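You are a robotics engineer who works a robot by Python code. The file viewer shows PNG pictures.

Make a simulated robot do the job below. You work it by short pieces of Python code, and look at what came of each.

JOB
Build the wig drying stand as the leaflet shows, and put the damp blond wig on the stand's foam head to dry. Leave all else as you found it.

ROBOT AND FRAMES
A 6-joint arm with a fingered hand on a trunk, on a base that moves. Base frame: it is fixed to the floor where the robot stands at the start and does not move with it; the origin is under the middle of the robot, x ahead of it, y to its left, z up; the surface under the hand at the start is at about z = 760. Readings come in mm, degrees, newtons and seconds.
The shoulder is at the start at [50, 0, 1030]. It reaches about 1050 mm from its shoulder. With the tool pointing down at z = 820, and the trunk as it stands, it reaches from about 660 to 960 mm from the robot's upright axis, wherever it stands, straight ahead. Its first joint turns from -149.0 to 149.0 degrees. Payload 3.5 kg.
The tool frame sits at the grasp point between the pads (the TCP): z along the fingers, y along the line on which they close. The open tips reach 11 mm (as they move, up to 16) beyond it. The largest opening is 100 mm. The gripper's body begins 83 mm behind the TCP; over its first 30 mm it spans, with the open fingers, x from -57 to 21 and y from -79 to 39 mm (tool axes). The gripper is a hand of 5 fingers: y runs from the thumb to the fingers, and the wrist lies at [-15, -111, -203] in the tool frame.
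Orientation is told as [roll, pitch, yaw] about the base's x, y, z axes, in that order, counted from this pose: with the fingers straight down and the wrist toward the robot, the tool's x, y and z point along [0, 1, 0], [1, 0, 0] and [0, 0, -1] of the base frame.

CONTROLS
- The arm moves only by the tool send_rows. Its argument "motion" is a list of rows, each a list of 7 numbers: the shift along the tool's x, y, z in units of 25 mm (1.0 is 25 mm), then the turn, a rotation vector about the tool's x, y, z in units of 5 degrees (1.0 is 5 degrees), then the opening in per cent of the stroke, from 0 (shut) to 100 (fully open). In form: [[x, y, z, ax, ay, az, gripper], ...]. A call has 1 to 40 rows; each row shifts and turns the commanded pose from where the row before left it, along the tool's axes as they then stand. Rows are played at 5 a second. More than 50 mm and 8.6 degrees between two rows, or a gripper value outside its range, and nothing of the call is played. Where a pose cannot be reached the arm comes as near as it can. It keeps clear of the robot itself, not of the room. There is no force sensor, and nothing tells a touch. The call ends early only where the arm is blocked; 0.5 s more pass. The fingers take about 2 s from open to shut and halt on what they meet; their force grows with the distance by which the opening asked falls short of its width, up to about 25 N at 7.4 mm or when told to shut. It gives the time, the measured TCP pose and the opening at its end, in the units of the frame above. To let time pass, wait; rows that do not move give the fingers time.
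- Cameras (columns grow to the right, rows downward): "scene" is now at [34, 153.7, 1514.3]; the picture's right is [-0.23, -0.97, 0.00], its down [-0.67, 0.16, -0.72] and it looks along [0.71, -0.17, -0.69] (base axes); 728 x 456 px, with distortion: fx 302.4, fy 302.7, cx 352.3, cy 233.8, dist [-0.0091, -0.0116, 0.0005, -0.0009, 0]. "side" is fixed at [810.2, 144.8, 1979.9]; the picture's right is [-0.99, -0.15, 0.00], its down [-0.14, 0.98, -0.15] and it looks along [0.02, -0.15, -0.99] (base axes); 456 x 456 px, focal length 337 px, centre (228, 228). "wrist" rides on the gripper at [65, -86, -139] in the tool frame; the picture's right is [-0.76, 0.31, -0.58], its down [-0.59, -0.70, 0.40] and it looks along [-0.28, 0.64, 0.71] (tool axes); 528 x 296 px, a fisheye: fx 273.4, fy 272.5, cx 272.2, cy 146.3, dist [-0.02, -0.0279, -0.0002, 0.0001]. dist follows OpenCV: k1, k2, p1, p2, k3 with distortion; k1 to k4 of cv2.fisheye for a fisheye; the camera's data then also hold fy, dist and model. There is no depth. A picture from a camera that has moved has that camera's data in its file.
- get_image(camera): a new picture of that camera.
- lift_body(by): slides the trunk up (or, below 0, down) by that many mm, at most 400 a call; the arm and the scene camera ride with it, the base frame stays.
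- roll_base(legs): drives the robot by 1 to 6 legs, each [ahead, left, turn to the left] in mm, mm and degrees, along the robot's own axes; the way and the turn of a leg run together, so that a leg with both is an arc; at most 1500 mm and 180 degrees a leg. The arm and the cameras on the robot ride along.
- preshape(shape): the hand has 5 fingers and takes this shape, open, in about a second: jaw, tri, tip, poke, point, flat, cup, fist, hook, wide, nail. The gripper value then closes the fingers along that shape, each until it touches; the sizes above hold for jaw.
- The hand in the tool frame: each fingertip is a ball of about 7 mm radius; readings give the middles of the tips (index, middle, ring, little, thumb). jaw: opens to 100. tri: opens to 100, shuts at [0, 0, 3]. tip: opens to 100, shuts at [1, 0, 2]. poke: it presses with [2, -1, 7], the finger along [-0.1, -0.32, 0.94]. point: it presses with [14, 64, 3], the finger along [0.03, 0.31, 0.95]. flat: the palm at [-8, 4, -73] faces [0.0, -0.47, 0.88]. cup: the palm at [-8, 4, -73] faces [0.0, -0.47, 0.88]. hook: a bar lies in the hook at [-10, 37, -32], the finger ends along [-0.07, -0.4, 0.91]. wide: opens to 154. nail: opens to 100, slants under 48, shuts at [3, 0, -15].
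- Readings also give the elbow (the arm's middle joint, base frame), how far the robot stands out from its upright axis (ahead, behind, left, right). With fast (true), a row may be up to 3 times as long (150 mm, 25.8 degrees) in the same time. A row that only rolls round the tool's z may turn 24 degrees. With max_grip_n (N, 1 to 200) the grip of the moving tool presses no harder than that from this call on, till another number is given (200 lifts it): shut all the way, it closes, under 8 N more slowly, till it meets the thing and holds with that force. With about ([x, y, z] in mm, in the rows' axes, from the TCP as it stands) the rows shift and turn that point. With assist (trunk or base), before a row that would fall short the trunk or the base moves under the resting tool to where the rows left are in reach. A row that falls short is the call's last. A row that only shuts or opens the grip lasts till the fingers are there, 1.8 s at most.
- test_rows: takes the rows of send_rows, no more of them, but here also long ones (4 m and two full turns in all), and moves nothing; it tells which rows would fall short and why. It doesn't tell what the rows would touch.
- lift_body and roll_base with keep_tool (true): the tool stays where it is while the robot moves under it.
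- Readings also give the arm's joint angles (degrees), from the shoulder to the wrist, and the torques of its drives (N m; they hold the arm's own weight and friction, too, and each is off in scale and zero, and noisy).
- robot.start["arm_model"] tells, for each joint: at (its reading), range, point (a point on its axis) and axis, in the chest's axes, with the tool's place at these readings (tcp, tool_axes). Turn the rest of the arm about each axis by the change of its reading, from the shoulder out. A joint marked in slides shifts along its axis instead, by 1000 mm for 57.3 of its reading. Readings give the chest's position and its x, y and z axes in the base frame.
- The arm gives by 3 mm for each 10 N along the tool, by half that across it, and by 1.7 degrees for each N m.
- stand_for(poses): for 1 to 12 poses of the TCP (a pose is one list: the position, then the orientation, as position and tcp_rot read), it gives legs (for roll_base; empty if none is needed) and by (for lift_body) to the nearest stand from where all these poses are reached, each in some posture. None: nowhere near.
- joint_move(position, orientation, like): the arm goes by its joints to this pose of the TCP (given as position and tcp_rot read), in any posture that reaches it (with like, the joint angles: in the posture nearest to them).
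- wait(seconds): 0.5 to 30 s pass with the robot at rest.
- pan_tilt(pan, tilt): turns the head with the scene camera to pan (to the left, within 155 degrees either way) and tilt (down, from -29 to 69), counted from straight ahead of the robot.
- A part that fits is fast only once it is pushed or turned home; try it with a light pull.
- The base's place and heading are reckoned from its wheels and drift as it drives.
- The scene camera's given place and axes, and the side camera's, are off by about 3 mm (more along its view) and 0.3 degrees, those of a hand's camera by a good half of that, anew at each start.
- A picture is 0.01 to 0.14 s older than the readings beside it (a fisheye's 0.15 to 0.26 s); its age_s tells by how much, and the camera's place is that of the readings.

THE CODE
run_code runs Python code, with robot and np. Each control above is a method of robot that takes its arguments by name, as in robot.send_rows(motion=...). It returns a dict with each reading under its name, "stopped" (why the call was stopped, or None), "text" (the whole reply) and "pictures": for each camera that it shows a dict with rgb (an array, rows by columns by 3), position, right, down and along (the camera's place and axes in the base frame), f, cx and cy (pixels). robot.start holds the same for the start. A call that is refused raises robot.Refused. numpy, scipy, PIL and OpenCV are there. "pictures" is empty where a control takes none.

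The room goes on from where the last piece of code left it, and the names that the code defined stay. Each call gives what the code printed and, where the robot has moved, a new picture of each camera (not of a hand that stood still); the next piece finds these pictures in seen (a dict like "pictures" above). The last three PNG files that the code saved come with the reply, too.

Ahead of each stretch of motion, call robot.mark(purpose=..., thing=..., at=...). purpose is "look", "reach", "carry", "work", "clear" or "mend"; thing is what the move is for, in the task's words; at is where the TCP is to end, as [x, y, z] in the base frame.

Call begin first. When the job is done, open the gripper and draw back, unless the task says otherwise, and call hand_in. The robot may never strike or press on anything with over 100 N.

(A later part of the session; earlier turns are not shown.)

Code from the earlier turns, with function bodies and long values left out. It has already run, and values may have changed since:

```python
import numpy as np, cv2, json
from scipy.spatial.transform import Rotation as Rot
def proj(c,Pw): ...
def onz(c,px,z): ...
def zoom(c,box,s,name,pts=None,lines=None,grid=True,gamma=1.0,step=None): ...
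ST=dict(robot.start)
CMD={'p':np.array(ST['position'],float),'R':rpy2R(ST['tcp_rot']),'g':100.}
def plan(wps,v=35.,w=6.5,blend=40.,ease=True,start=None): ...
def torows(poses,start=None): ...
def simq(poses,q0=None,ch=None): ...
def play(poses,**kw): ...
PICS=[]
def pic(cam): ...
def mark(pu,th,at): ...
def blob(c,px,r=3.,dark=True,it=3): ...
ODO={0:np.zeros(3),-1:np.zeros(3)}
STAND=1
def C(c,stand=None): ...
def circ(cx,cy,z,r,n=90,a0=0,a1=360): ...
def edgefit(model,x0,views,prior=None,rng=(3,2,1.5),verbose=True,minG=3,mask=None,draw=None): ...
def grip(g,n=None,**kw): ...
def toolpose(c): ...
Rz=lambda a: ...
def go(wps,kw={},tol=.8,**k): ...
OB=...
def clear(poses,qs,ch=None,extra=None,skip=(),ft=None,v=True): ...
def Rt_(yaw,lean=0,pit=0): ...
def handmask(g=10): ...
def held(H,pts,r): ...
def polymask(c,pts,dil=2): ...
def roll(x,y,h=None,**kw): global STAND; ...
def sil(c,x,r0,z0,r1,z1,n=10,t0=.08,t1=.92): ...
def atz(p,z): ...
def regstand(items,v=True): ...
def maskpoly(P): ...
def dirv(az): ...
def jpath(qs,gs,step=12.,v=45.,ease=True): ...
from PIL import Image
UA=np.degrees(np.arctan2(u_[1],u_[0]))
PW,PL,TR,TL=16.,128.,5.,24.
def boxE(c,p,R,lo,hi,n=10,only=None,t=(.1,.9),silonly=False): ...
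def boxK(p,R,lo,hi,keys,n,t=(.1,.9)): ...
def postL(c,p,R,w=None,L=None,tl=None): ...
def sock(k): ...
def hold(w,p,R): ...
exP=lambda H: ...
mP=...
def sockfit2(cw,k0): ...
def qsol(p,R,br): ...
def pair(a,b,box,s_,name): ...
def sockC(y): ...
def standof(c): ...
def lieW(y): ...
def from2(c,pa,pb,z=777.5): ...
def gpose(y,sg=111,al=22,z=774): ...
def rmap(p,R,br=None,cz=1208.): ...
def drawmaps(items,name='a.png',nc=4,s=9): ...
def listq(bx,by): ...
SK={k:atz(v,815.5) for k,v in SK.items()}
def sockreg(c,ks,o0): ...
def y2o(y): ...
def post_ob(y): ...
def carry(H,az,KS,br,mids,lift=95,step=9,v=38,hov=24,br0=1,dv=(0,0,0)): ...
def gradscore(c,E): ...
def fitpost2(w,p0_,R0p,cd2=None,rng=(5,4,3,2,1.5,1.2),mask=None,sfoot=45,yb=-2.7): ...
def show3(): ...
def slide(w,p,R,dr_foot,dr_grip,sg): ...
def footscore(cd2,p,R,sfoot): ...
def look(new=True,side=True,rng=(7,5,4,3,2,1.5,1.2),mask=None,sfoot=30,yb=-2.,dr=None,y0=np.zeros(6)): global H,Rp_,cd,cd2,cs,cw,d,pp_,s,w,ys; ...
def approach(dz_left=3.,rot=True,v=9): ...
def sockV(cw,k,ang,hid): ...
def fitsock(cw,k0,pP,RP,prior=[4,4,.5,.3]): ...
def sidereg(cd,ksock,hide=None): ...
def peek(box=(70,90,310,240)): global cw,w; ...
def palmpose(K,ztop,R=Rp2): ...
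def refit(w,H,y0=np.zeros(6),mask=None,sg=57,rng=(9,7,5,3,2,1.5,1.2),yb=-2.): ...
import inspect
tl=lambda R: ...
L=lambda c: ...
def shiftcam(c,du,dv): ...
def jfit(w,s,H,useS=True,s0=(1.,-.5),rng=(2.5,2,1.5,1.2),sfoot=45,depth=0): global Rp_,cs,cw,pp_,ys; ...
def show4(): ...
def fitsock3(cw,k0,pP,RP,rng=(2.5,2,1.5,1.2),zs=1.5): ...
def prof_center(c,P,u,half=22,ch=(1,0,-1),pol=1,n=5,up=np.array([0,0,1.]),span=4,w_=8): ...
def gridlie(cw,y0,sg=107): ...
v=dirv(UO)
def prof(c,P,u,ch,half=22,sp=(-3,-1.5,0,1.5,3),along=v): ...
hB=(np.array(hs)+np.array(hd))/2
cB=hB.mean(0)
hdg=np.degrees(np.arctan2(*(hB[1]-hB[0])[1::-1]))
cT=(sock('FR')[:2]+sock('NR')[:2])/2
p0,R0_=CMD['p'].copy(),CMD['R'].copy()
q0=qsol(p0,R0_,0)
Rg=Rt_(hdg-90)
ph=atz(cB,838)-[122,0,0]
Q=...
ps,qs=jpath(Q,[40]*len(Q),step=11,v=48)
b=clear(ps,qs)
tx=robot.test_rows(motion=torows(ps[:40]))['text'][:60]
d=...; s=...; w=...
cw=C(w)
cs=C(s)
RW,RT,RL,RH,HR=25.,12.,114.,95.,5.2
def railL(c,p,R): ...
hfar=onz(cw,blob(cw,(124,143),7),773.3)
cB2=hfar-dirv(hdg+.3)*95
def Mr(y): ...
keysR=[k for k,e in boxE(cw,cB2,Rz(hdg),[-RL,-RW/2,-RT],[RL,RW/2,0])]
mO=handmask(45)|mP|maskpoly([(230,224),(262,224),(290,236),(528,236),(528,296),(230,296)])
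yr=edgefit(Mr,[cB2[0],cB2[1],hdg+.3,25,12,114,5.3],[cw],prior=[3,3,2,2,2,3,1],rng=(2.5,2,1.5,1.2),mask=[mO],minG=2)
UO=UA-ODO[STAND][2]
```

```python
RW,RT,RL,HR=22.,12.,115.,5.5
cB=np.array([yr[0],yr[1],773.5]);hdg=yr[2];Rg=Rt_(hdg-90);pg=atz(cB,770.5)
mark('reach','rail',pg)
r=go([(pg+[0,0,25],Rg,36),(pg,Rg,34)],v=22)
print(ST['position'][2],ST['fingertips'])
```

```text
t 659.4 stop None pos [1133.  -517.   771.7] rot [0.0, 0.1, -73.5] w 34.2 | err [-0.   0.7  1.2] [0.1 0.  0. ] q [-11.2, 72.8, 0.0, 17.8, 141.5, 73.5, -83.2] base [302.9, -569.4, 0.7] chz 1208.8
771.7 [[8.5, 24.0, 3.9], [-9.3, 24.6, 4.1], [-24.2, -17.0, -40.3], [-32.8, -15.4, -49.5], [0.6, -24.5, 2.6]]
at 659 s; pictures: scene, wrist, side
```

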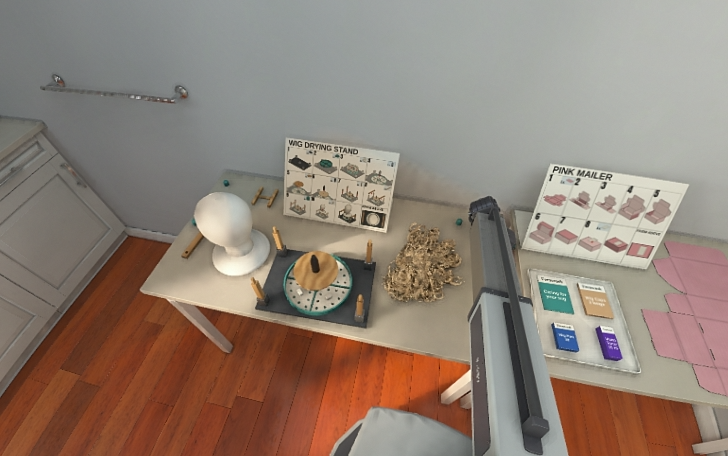

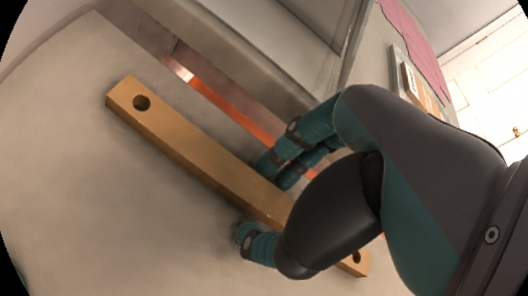

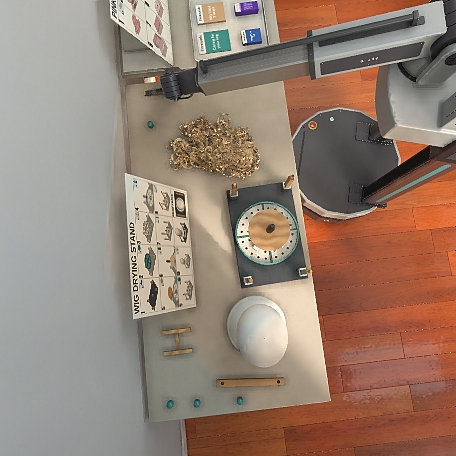

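```python
r=play([(pg+[0,0,2.5],Rg,30)],max_grip_n=14)
r=grip(0,14)
mark('carry','rail',atz(cT,912))
r=play([(pg+[0,0,z],Rg,0) for z in (6,11,20,35,52)])
w=pic('wrist');print(ST['fingertips'])
def fitrail(w,Hr,rng=(4,2.5,1.5,1.2),prior=[3,3,3,6,4,4],mask=None,v=True,side=True):
    cw=C(w);pt,Rt=toolpose(w);p0,R0r=pt+Rt@Hr[0],Rt@Hr[1]
    keys=[k for k,e in boxE(cw,p0,R0r,[-RL,-RW/2,-RT],[RL,RW/2,0]) if k[0]!=2]
    def PP(y):return p0+R0r@y[:3],R0r@Rot.from_rotvec(np.radians(y[3:6])).as_matrix()
    def M(y):
        p,R=PP(y);E=boxK(p,R,[-RL,-RW/2,-RT],[RL,RW/2,0],keys,[70,8,4],(.03,.97))
        return [[(e,0) for e in E]+[(p+circ(sx*RH,0,0,HR,20,0,342)@R.T,0) for sx in(-1,1)]]
    y=edgefit(M,np.zeros(6),[cw],prior=prior,rng=rng,mask=[mR if mask is None else mask],minG=2,verbose=v)
    return hold(w,*PP(y))
mR=maskpoly([(246,185),(250,168),(273,146),(297,118),(334,86),(350,78),(380,78),(528,140),(528,296),(400,296),(381,240),(358,250),(332,268),(300,283),(270,268),(236,250),(234,218),(250,210),(280,222),(290,200),(275,203),(255,198)])
Hr=(Rg.T@(cB-(pg+[0,0,3])),Rg.T@Rz(hdg));Hr=fitrail(w,Hr);print(Hr[0],Rot.from_matrix(Hr[1]@(Rg.T@Rz(hdg)).T).as_rotvec(degrees=True))
cw=C(w);pt,Rt=toolpose(w)
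zoom(cw,(90,60,400,296),3.6,'a.png',lines=railL(cw,pt+Rt@Hr[0],Rt@Hr[1]),grid=False)
```

```text
t 660.1 stop None pos [1133.  -517.6  773.9] rot [-0.2, 0.0, -73.6] w 28.3 | err [-0.   0.1  0.9] [-0.1  0.2 -0.1] q [-11.2, 72.9, 0.0, 17.7, 141.4, 73.8, -83.2] base [302.9, -569.4, 0.7] chz 1209.4
t 661.6 stop None pos [1133.  -517.5  774. ] rot [-0.2, 0.0, -73.6] w 18.2 | err [-0.   0.2  1. ] [-0.1  0.2 -0.1] q [-11.2, 72.9, 0.0, 17.7, 141.3, 73.8, -83.2] base [302.9, -569.4, 0.7] chz 1209.5
tips [[8.8, 16.5, 3.4], [-8.7, 16.0, 3.5], [-22.5, -19.0, -48.3], [-32.3, -18.1, -56.4], [0.3, -15.7, 3.1]]
t 663.0 stop None pos [1131.9 -516.6  822.1] rot [-0.2, 0.0, -73.6] w 17.8 | err [-1.1  1.1 -0.4] [-0.1  0.2 -0.1] q [-11.3, 76.3, 0.0, 16.9, 141.9, 76.5, -85.3] base [302.9, -569.4, 0.7] chz 1209.5
[[8.4, 15.3, 4.5], [-8.7, 16.0, 3.5], [-23.4, -20.1, -54.5], [-32.6, -16.8, -61.9], [0.3, -15.7, 3.1]]
fit [2.52, 0.59, -1.07, 0.22, -0.72, -0.76] sd [0.13, 0.09, 0.14, 0.27, 0.12, 0.07] n 164 med px 0.14
[ 2.5 -0.6  1.1] [0.2 0.7 0.8]
at 663 s; pictures: scene, wrist, side, a.png
```

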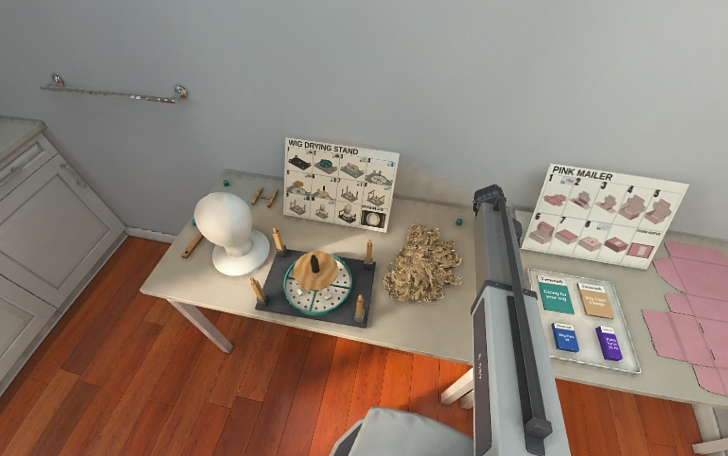

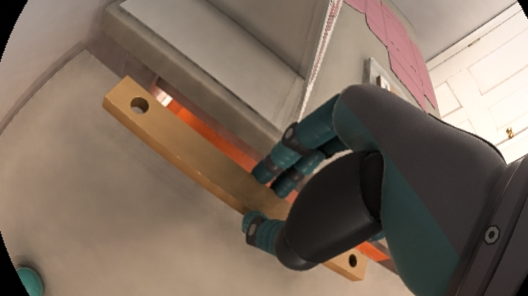

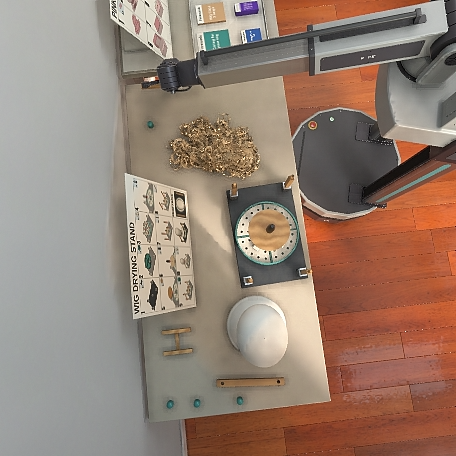

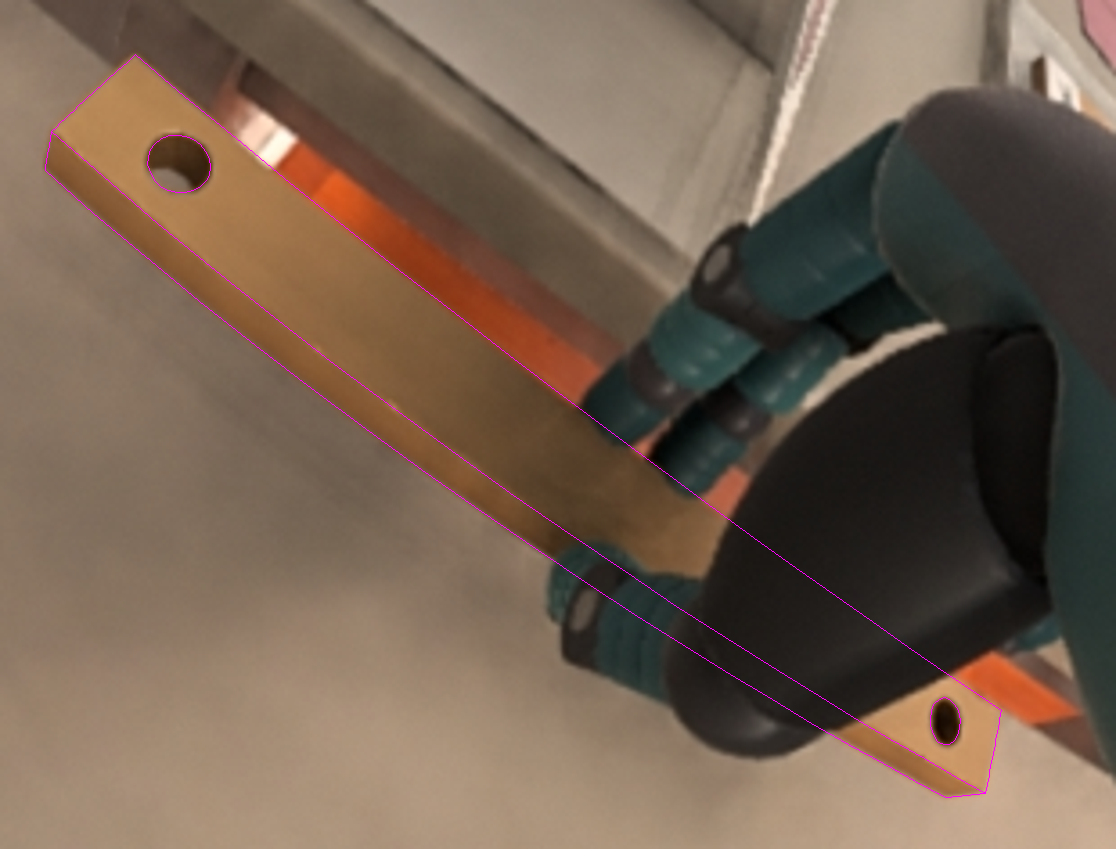

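```python
OB.pop('railB',None)
exR=lambda Hr:held(Hr,[[x,0,-6] for x in np.linspace(-108,108,10)],12)
def railto(Hr,c,ang):
    Rb=Rz(ang)@Hr[1].T;return np.array(c,float)-Rb@Hr[0],Rb
cT=atz((sock('FR')+sock('NR'))/2,927+12+14);pb,Rb=railto(Hr,cT,UO)
p0=CMD['p'].copy()
ps=plan([([1070,-460,925],Rb,0),([860,-260,985],Rb,0),(pb+[12,-10,14],Rb,0),(pb,Rb,0)],v=40,w=6,blend=60);qs,e=simq(ps);b=clear(ps,qs,extra=exR(Hr));print(e.max(),np.round(qs[-1]),np.round(qs).max(0),len(ps))
tx=robot.test_rows(motion=torows(ps[:40]))['text'][:60];print(tx)
if 'every row' in tx and min(v_[0] for k,v_ in b.items())>=7:
    r=play(ps)
    w=pic('wrist');s=pic('scene');d=pic('side')
    Hr=fitrail(w,Hr);print(Hr[0])
    cw=C(w);pt,Rt=toolpose(w)
    L=lambda c:railL(c,pt+Rt@Hr[0],Rt@Hr[1])+postL(c,atz(sock('FR'),775),Rz(UO))+postL(c,atz(sock('NR'),775),Rz(UO))
    zoom(cw,(70,60,400,296),3.4,'a.png',lines=L(cw),grid=False)
```

```text
clear {'postFR': (5, 16, 43), 'postNR': (8, 16, 36)}
5.521805416765838e-13 [-55.  85.   0.   7. 150. 107. -58.] [-12.  87.   0.  16. 150. 107. -58.] 17
every row is in reach
fingertips at the last pose, as now be
at 663 s; pictures: scene, wrist, side
```

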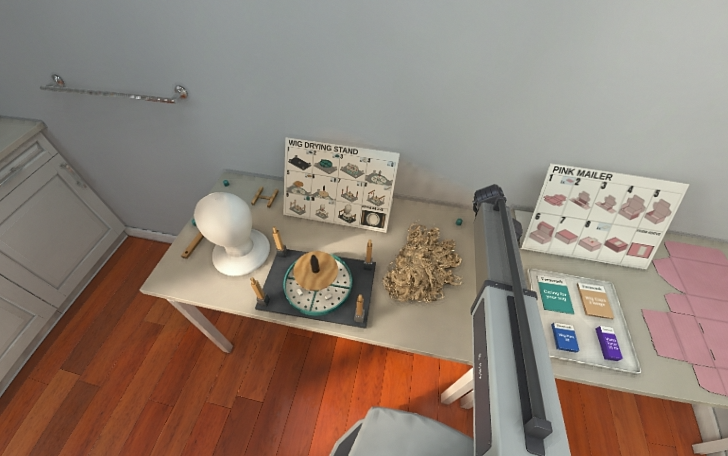

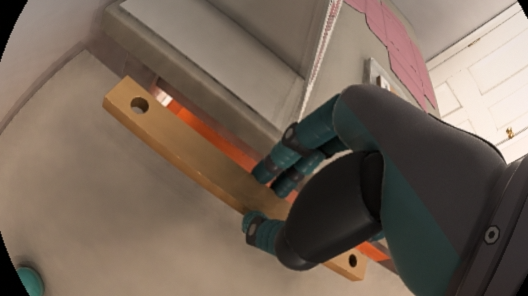

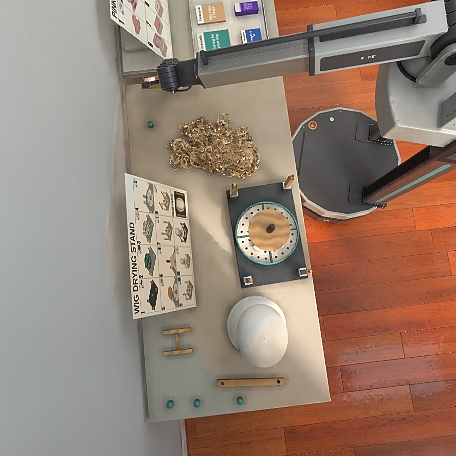

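```python
r=play(ps)
w=pic('wrist');s=pic('scene');d=pic('side')
Hr=fitrail(w,Hr);print(Hr[0])
cw=C(w);pt,Rt=toolpose(w)
L=lambda c:railL(c,pt+Rt@Hr[0],Rt@Hr[1])+postL(c,atz(sock('FR'),775),Rz(UO))+postL(c,atz(sock('NR'),775),Rz(UO))
zoom(cw,(70,60,400,296),3.4,'a.png',lines=L(cw),grid=False)
```

```text
t 667.6 stop None pos [ 742.7 -172.   954.2] rot [-0.8, -0.3, -70.4] w 17.9 | err [ 1.9 -0.3  0.1] [-0.1  0.  -0.2] q [-54.7, 85.2, 0.0, 7.3, 149.5, 107.0, -58.0] base [302.9, -569.4, 0.7] chz 1209.9
fit [0.26, 0.1, -0.05, -0.07, 0.1, -0.29] sd [0.14, 0.1, 0.17, 0.3, 0.14, 0.09] n 155 med px 0.23
[ 2.8 -0.7  1.1]
at 668 s; pictures: scene, wrist, side, a.png
```

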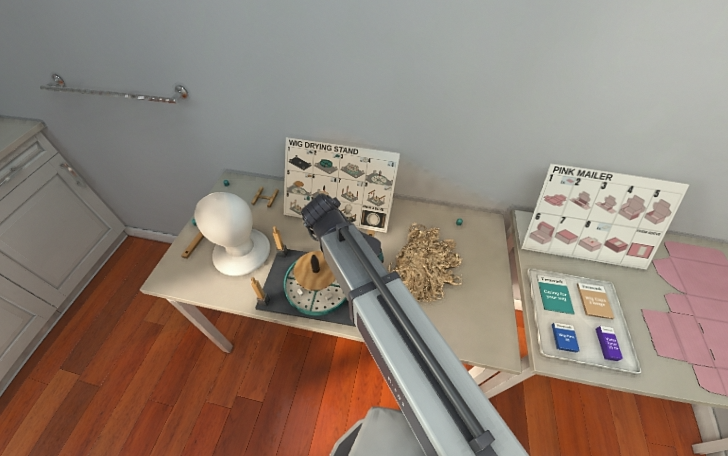

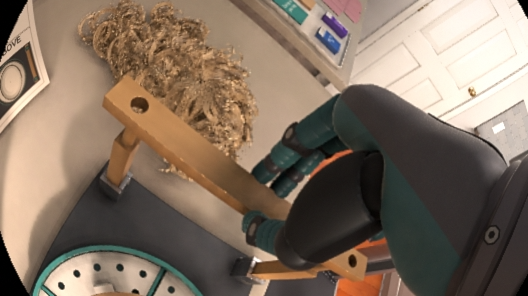

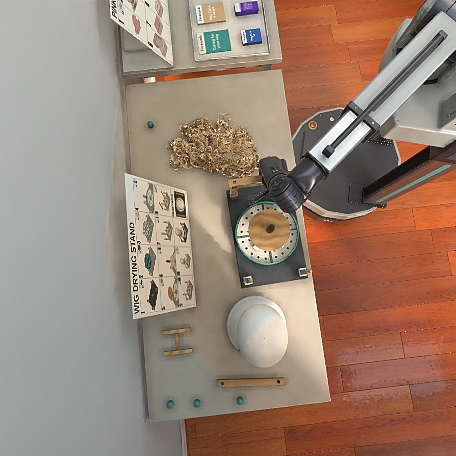

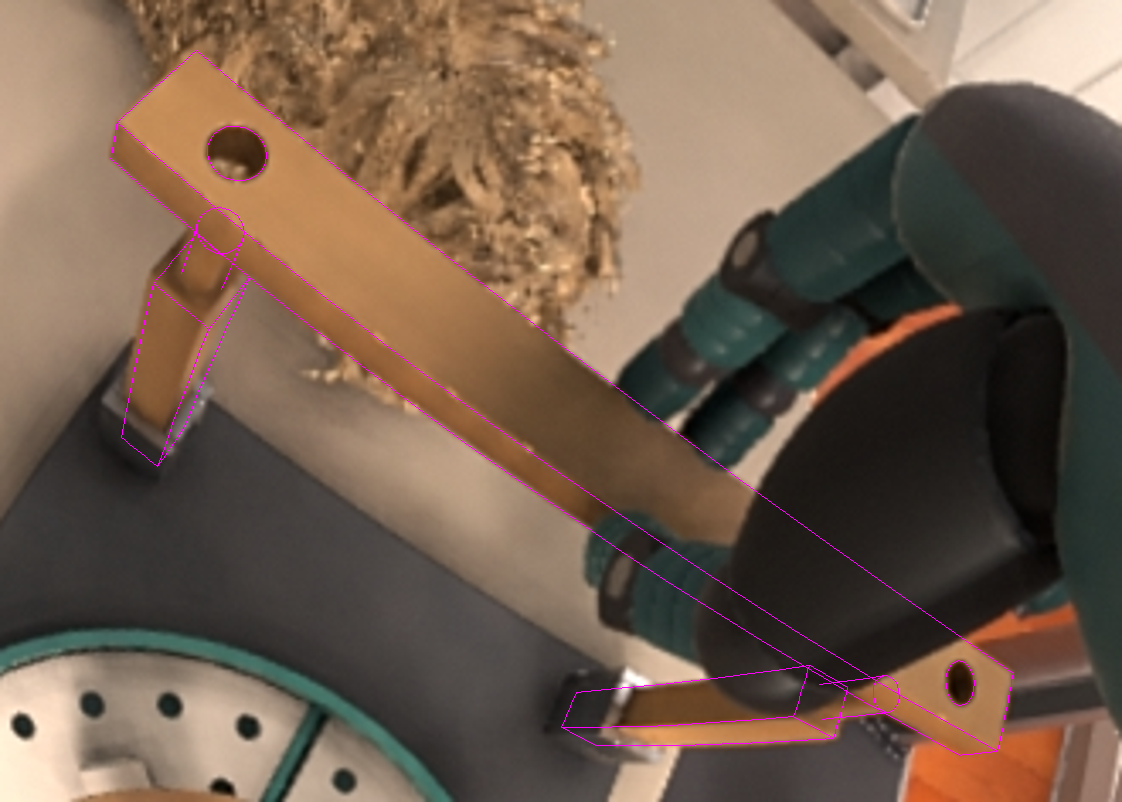

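```python
def fitposts(w,Hr,ks,rng=(3,2,1.5,1.2),draw=True,zs=1.):
    global TEN,pr,Rr
    cw=C(w);pt,Rt=toolpose(w);pr,Rr=pt+Rt@Hr[0],Rt@Hr[1]
    m=mR|polymask(cw,pr+np.array([[x,b,z_] for x in(70,RL) for b in(-11,11) for z_ in (0,-12)])@Rr.T,1)|polymask(cw,pr+np.array([[x,b,z_] for x in(-60,-RL) for b in(-11,11) for z_ in (0,-12)])@Rr.T,1)
    K=[atz(sock(k),903) for k in ks];R0p=Rz(UO)
    keys=[[k for k,e in boxE(cw,k_,R0p,[-8,-8,-85],[8,8,0]) if not(k[0]<2 and (k[2] if k[0]==0 else k[1])==0)] for k_ in K]
    def PP(y,i):return K[i]+[y[4*i],y[4*i+1],y[8]],Rot.from_rotvec(np.radians([y[4*i+2],y[4*i+3],0])).as_matrix()@R0p
    def M(y):
        E=[]
        for i in (0,1):
            p,R=PP(y,i);E+=boxK(p,R,[-8,-8,-85],[8,8,0],keys[i],[7,7,20],(.08,.92))
            x=np.r_[p,Rot.from_matrix(R).as_euler('xyz',degrees=True)];E+=sil(cw,x,TR,0,TR,21,8,.25,1)
        return [[(e,0) for e in E]]
    y=edgefit(M,np.zeros(9),[cw],prior=[3,3,.5,.5]*2+[zs],rng=rng,mask=[m],minG=2)
    TEN=[PP(y,i)[0]+PP(y,i)[1][:,2]*24 for i in (0,1)]
    HB=[pr+Rr@[sx*RH,0,-RT] for sx in (1,-1)]
    if np.linalg.norm(HB[0]-TEN[0])>100:HB=HB[::-1]
    e=[Rz(UO).T@(h-t) for h,t in zip(HB,TEN)];print('hole-tenon (v,left,z)',e[0].round(1),e[1].round(1),'spacing',np.linalg.norm(TEN[0]-TEN[1]).round(1),'roll',np.degrees(Rr[2,1]).round(1))
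    if draw:
        Ls=railL(cw,pr,Rr)+sum([postL(cw,PP(y,i)[0]-PP(y,i)[1][:,2]*128,PP(y,i)[1]) for i in (0,1)],[])
        ims=[]
        for t in TEN:
            q=proj(cw,t)[0].round();ims+=[zoom(cw,(q[0]-28,q[1]-28,q[0]+28,q[1]+28),9,None,lines=l_,grid=False,gamma=.75) for l_ in (Ls,None)]
        im=Image.new('RGB',(1008,1008))
        for i,a in enumerate(ims):im.paste(a,((i%2)*504,(i//2)*504))
        im.save('a.png')
    return HB,e
HB,e=fitposts(w,Hr,('FR','NR'))
```

```text
fit [1.81, 0.29, 0.33, 0.03, 1.61, 2.51, -0.12, -0.19, 2.61] sd [0.28, 0.33, 0.38, 0.29, 2.09, 2.04, 0.43, 0.44, 0.98] n 102 med px 0.10
hole-tenon (v,left,z) [ 0.8  0.4 11.6] [ 0.2 -0.6 11.7] spacing 189.4 roll -0.1
at 668 s; pictures: a.png
```

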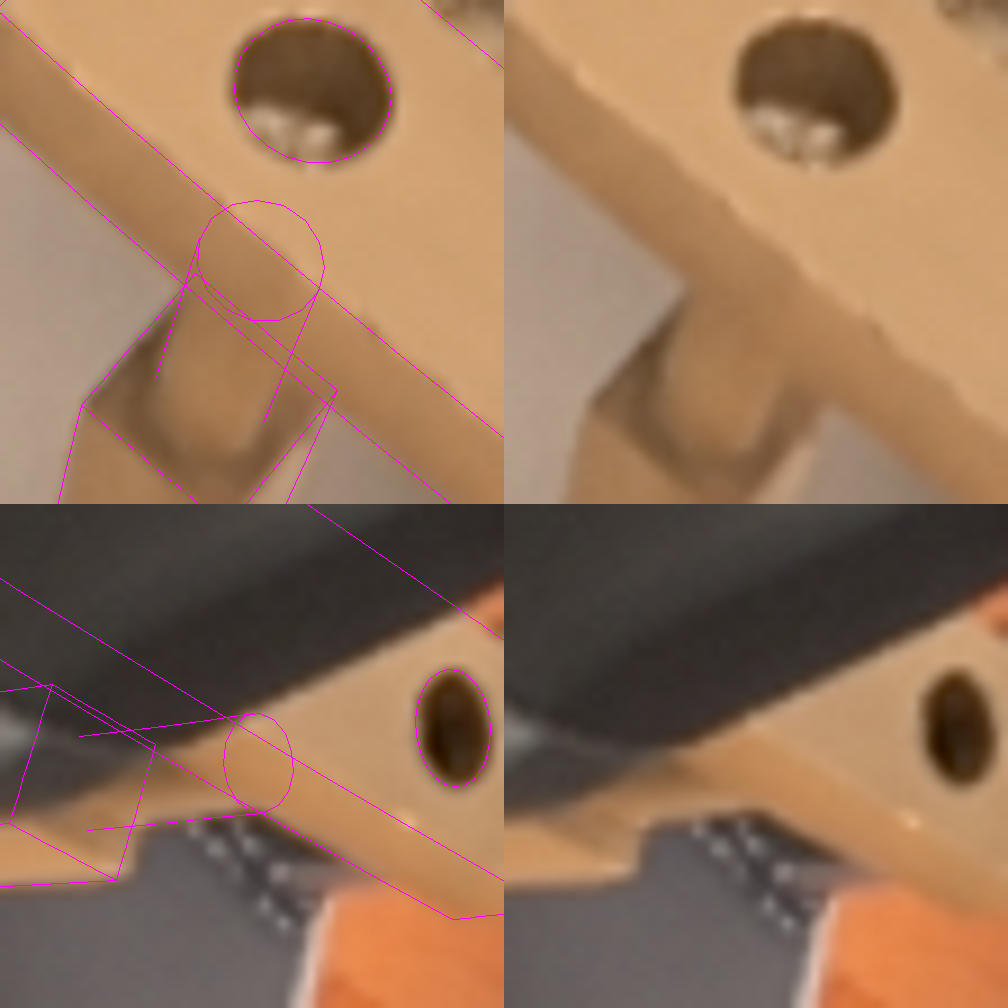

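```python
def railcorr(e,dz,k=1.):
    m=(e[0]+e[1])/2;yaw=-np.degrees((e[0][1]-e[1][1])/190)*k;pit=np.degrees((e[0][2]-e[1][2])/190)*k
    D=Rz(yaw)@Rot.from_rotvec(np.radians(pit)*dirv(UO+90)).as_matrix()
    return CMD['p']-Rz(UO)@[m[0],m[1],0]*k+[0,0,dz],D@CMD['R']
mark('work','rail',CMD['p']+[0,0,-38])
pn,Rn=railcorr(e,-9.5);r=go([(pn,Rn,0)],v=5)
w=pic('wrist');Hr=fitrail(w,Hr,rng=(2,1.5,1.2));HB,e=fitposts(w,Hr,('FR','NR'),zs=2)
```

```text
t 668.7 stop None pos [ 740.1 -173.   946.4] rot [-0.7, -0.3, -70.3] w 17.9 | err [-0.2 -1.2  1.8] [-0.1 -0.   0.2] q [-54.8, 84.4, 0.0, 7.3, 149.7, 106.4, -57.5] base [302.9, -569.4, 0.7] chz 1209.9
fit [-0.1, -0.09, 0.1, 0.51, -0.11, 0.14] sd [0.14, 0.1, 0.17, 0.29, 0.14, 0.08] n 154 med px 0.23
fit [1.02, -1.48, 0.4, 0.3, 2.02, 2.57, -0.07, -0.08, 2.22] sd [0.28, 0.32, 0.41, 0.33, 1.03, 0.8, 0.42, 0.42, 0.93] n 96 med px 0.10
hole-tenon (v,left,z) [-1.   0.2  4.6] [-3.3 -2.6  4.6] spacing 187.7 roll 0.3
at 669 s; pictures: scene, wrist, side, a.png
```

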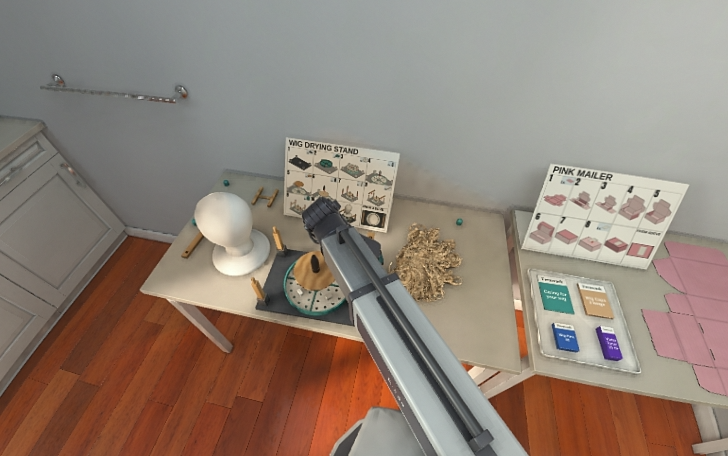

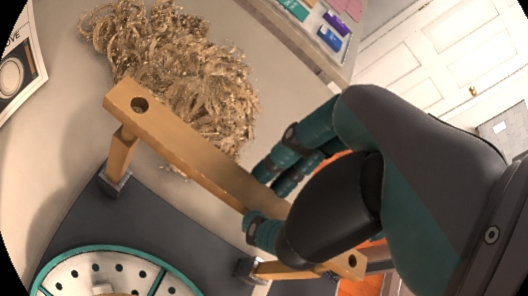

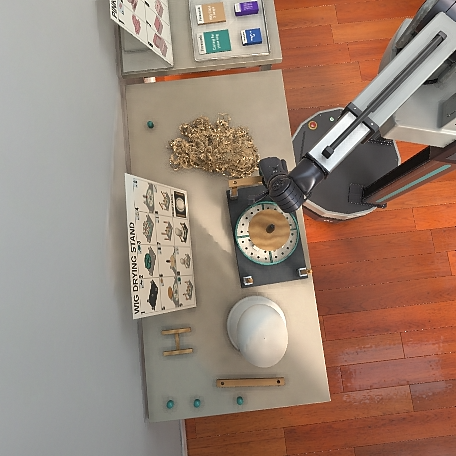

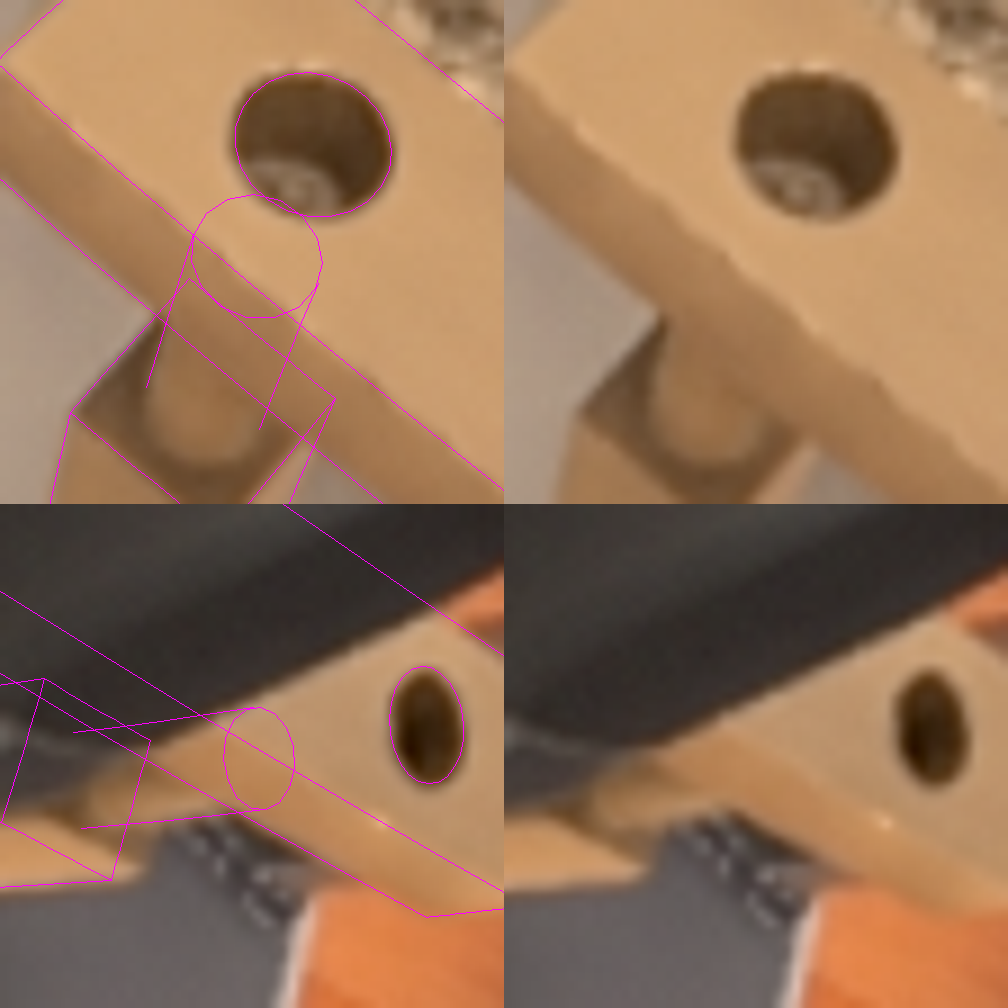

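```python
def fitpair(w,Hr,ks,rng=(4,3,2,1.5,1.2),draw=True,y0=np.zeros(10)):
    global TEN,pr,Rr,yp
    cw=C(w);pt,Rt=toolpose(w);pr,Rr=pt+Rt@Hr[0],Rt@Hr[1]
    m=mR|polymask(cw,pr+np.array([[x,b,z_] for x in(70,RL) for b in(-11,11) for z_ in (0,-12)])@Rr.T,1)|polymask(cw,pr+np.array([[x,b,z_] for x in(-60,-RL) for b in(-11,11) for z_ in (0,-12)])@Rr.T,1)
    c0=atz((sock(ks[0])+sock(ks[1]))/2,903);R0p=Rz(UO)
    def PP(y,i):
        D=Rot.from_rotvec(np.radians(y[3:6])).as_matrix()@R0p;T=Rot.from_rotvec(np.radians([y[6+2*i],y[7+2*i],0])).as_matrix()
        ft=c0+y[:3]+D@[(95,-95)[i],0,-108];return ft+T@D[:,2]*108,T@D,c0+y[:3]+D@[(95,-95)[i],0,-88.3],D
    keys=[[k for k,e in boxE(cw,*PP(np.zeros(10),i)[:2],[-8,-8,-85],[8,8,0]) if not(k[0]<2 and (k[2] if k[0]==0 else k[1])==0)] for i in (0,1)]
    def M(y):
        E=[]
        for i in (0,1):
            p,R,k_,D=PP(y,i);E+=boxK(p,R,[-8,-8,-85],[8,8,0],keys[i],[9,9,20],(.08,.92))
            x=np.r_[p,Rot.from_matrix(R).as_euler('xyz',degrees=True)];E+=sil(cw,x,TR,0,TR,21,8,.25,1)
        return [[(e,0) for e in E]]
    y=yp=edgefit(M,y0,[cw],prior=[3,3,2.5,.3,.3,.6]+[.3]*4,rng=rng,mask=[m],minG=2)
    TEN=[PP(y,i)[0]+PP(y,i)[1][:,2]*24 for i in (0,1)]
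    HB=[pr+Rr@[sx*RH,0,-RT] for sx in (1,-1)]
    if np.linalg.norm(HB[0]-TEN[0])>100:HB=HB[::-1]
    e=[Rz(UO).T@(h-t) for h,t in zip(HB,TEN)];print('hole-tenon (v,left,z)',e[0].round(1),e[1].round(1),'spacing',np.linalg.norm(TEN[0]-TEN[1]).round(1),'roll',np.degrees(Rr[2,1]).round(1))
    if draw:
        Ls=railL(cw,pr,Rr)+sum([postL(cw,PP(y,i)[0]-PP(y,i)[1][:,2]*128,PP(y,i)[1]) for i in (0,1)],[])
        ims=[]
        for t in TEN:
            q=proj(cw,t-[0,0,8])[0].round();ims+=[zoom(cw,(q[0]-28,q[1]-28,q[0]+28,q[1]+28),9,None,lines=l_,grid=False,gamma=.75) for l_ in (Ls,None)]
        im=Image.new('RGB',(1008,1008))
        for i,a in enumerate(ims):im.paste(a,((i%2)*504,(i//2)*504))
        im.save('a.png')
    return HB,e
HB,e=fitpair(w,Hr,('FR','NR'),y0=np.array([1,0,2.5,0,0,0,0,0,0,0]))
```

```text
fit [0.22, -0.24, 2.89, 0.09, 0.08, -0.21, 0.37, 0.23, -0.14, -0.13] sd [0.47, 0.51, 0.6, 0.27, 0.25, 0.21, 0.4, 0.28, 0.29, 0.26] n 100 med px 0.10
hole-tenon (v,left,z) [-0.9 -0.1  4. ] [-0.5 -1.2  3.9] spacing 190.4 roll 0.3
at 669 s; pictures: a.png
```

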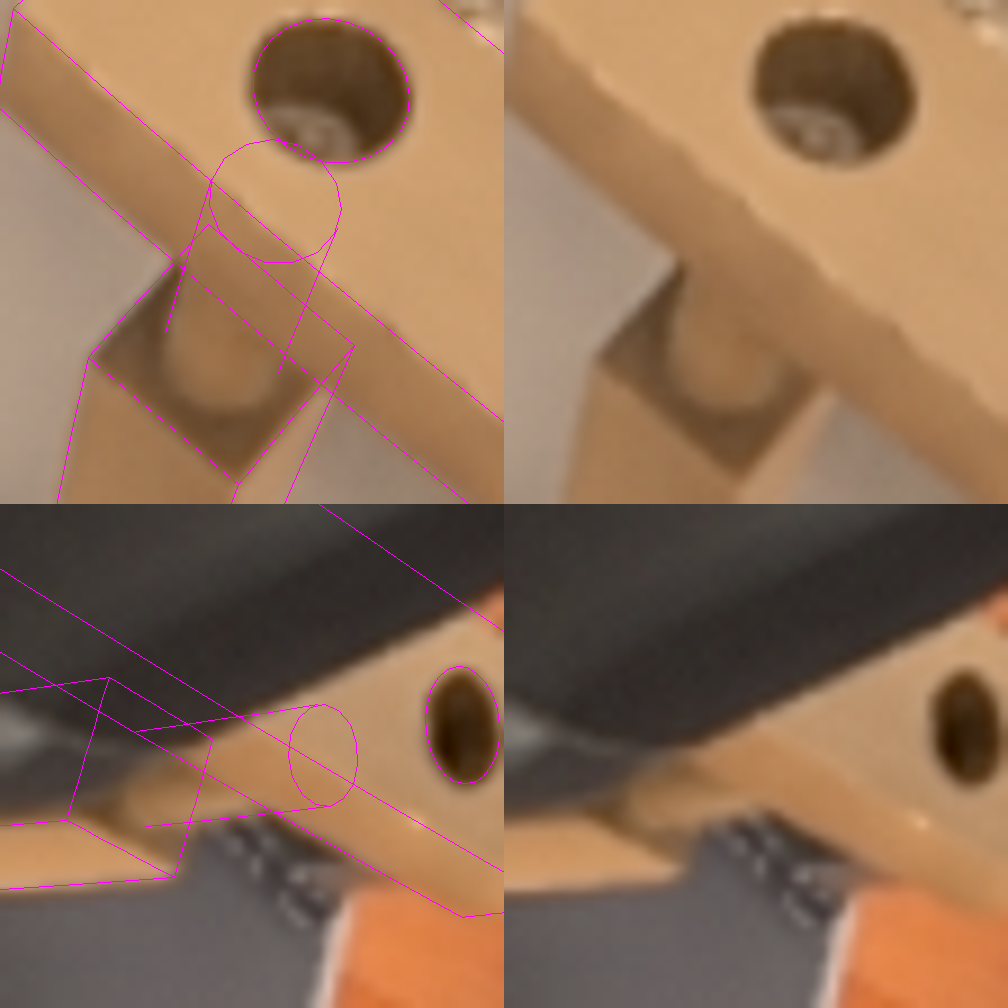

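```python
pn,Rn=railcorr(e,0)
r=play([(pn+[0,0,z],Rn,0) for z in (-1,-3,-5.5,-8,-11,-14)])
w=pic('wrist');print(ST['fingertips']);H0=Hr;Hr=fitrail(w,Hr,rng=(3,2,1.5,1.2));HB,e=fitpair(w,Hr,('FR','NR'),y0=yp*[1,1,1,1,1,1,0,0,0,0])
```

```text
t 670.2 stop None pos [ 741.1 -171.3  932.2] rot [-0.7, -0.4, -70.9] w 17.9 | err [ 0.3 -0.4  1.6] [-0.2 -0.1 -0.1] q [-54.9, 83.1, 0.0, 7.5, 150.0, 105.5, -56.4] base [302.9, -569.4, 0.7] chz 1209.9
[[8.6, 15.3, 2.7], [-8.9, 15.4, 3.3], [-22.7, -19.1, -54.9], [-32.0, -16.8, -62.8], [0.3, -15.7, 3.1]]
fit [0.06, 0.1, -0.16, -0.7, 0.12, -0.16] sd [0.15, 0.1, 0.16, 0.29, 0.14, 0.09] n 155 med px 0.22
fit [0.83, -0.47, 2.16, 0.07, 0.03, -0.09, 0.16, 0.01, -0.12, -0.99] sd [0.42, 0.46, 0.73, 0.24, 0.22, 0.17, 0.28, 0.23, 0.28, 0.43] n 83 med px 0.11
hole-tenon (v,left,z) [  0.4  -0.7 -10.1] [  2.4   0.6 -10.2] spacing 192.0 roll -0.4
at 670 s; pictures: scene, wrist, side, a.png
```

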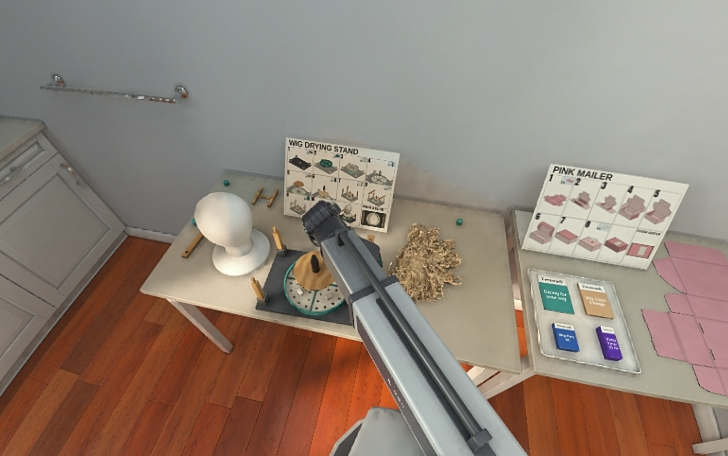

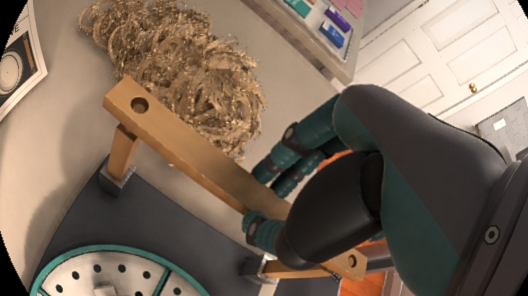

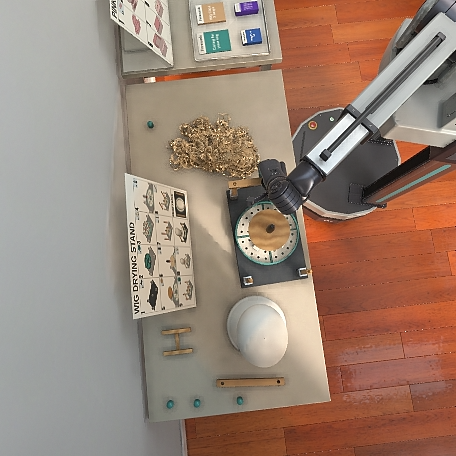

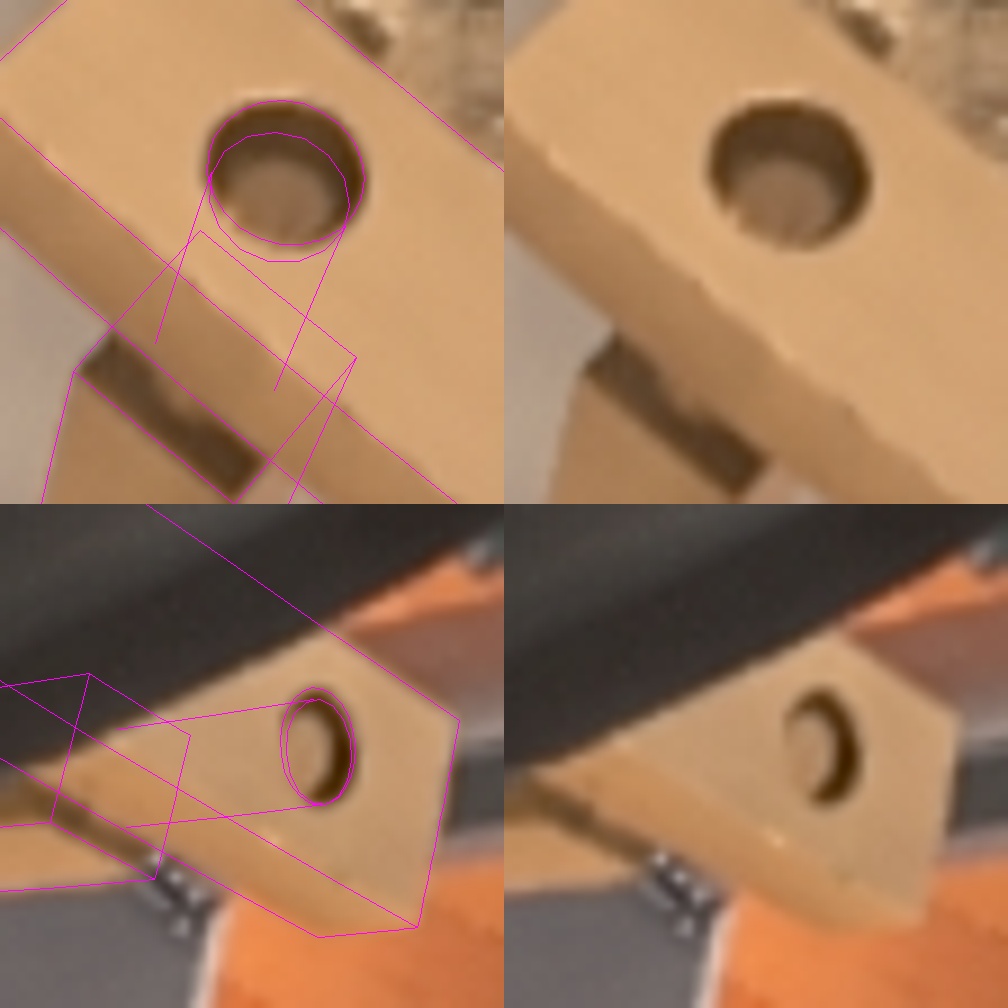

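```python
p0=CMD['p'].copy();Rn=CMD['R'].copy();t0=ST.get('torques')
r=play([(p0+[0,0,z],Rn,0) for z in (-3,-7,-11,-14,-16)])
w=pic('wrist');print(ST['fingertips']);Hr=fitrail(w,Hr,rng=(3,2,1.5,1.2));HB,e=fitpair(w,Hr,('FR','NR'),y0=yp*[1,1,1,1,1,1,0,0,0,0]);print(Hr[0])
```

```text
t 671.5 stop None pos [ 740.  -170.5  917.9] rot [-0.7, -0.4, -70.9] w 18.2 | err [-0.8  0.4  3.3] [-0.2 -0.1 -0.1] q [-54.9, 81.7, 0.0, 7.6, 150.1, 104.3, -55.6] base [302.9, -569.4, 0.7] chz 1210.1
[[8.8, 15.9, 3.2], [-8.9, 15.4, 3.3], [-22.7, -19.1, -54.9], [-32.0, -16.8, -62.8], [0.3, -15.7, 3.1]]
fit [-1.11, 0.08, 0.7, -0.37, 0.3, 0.08] sd [0.14, 0.11, 0.17, 0.32, 0.15, 0.09] n 138 med px 0.24
fit [-0.32, 0.77, 2.09, -0.1, -0.56, -0.68, 0.02, -0.07, -0.25, -0.21] sd [0.59, 0.47, 2.5, 0.29, 0.38, 0.2, 0.28, 0.29, 0.42, 0.38] n 58 med px 0.08
hole-tenon (v,left,z) [ -0.3  -0.8 -24.9] [ -0.2  -0.6 -22.4] spacing 190.1 roll -0.8
[ 1.6 -0.8  0.5]
at 672 s; pictures: scene, wrist, side, a.png
```

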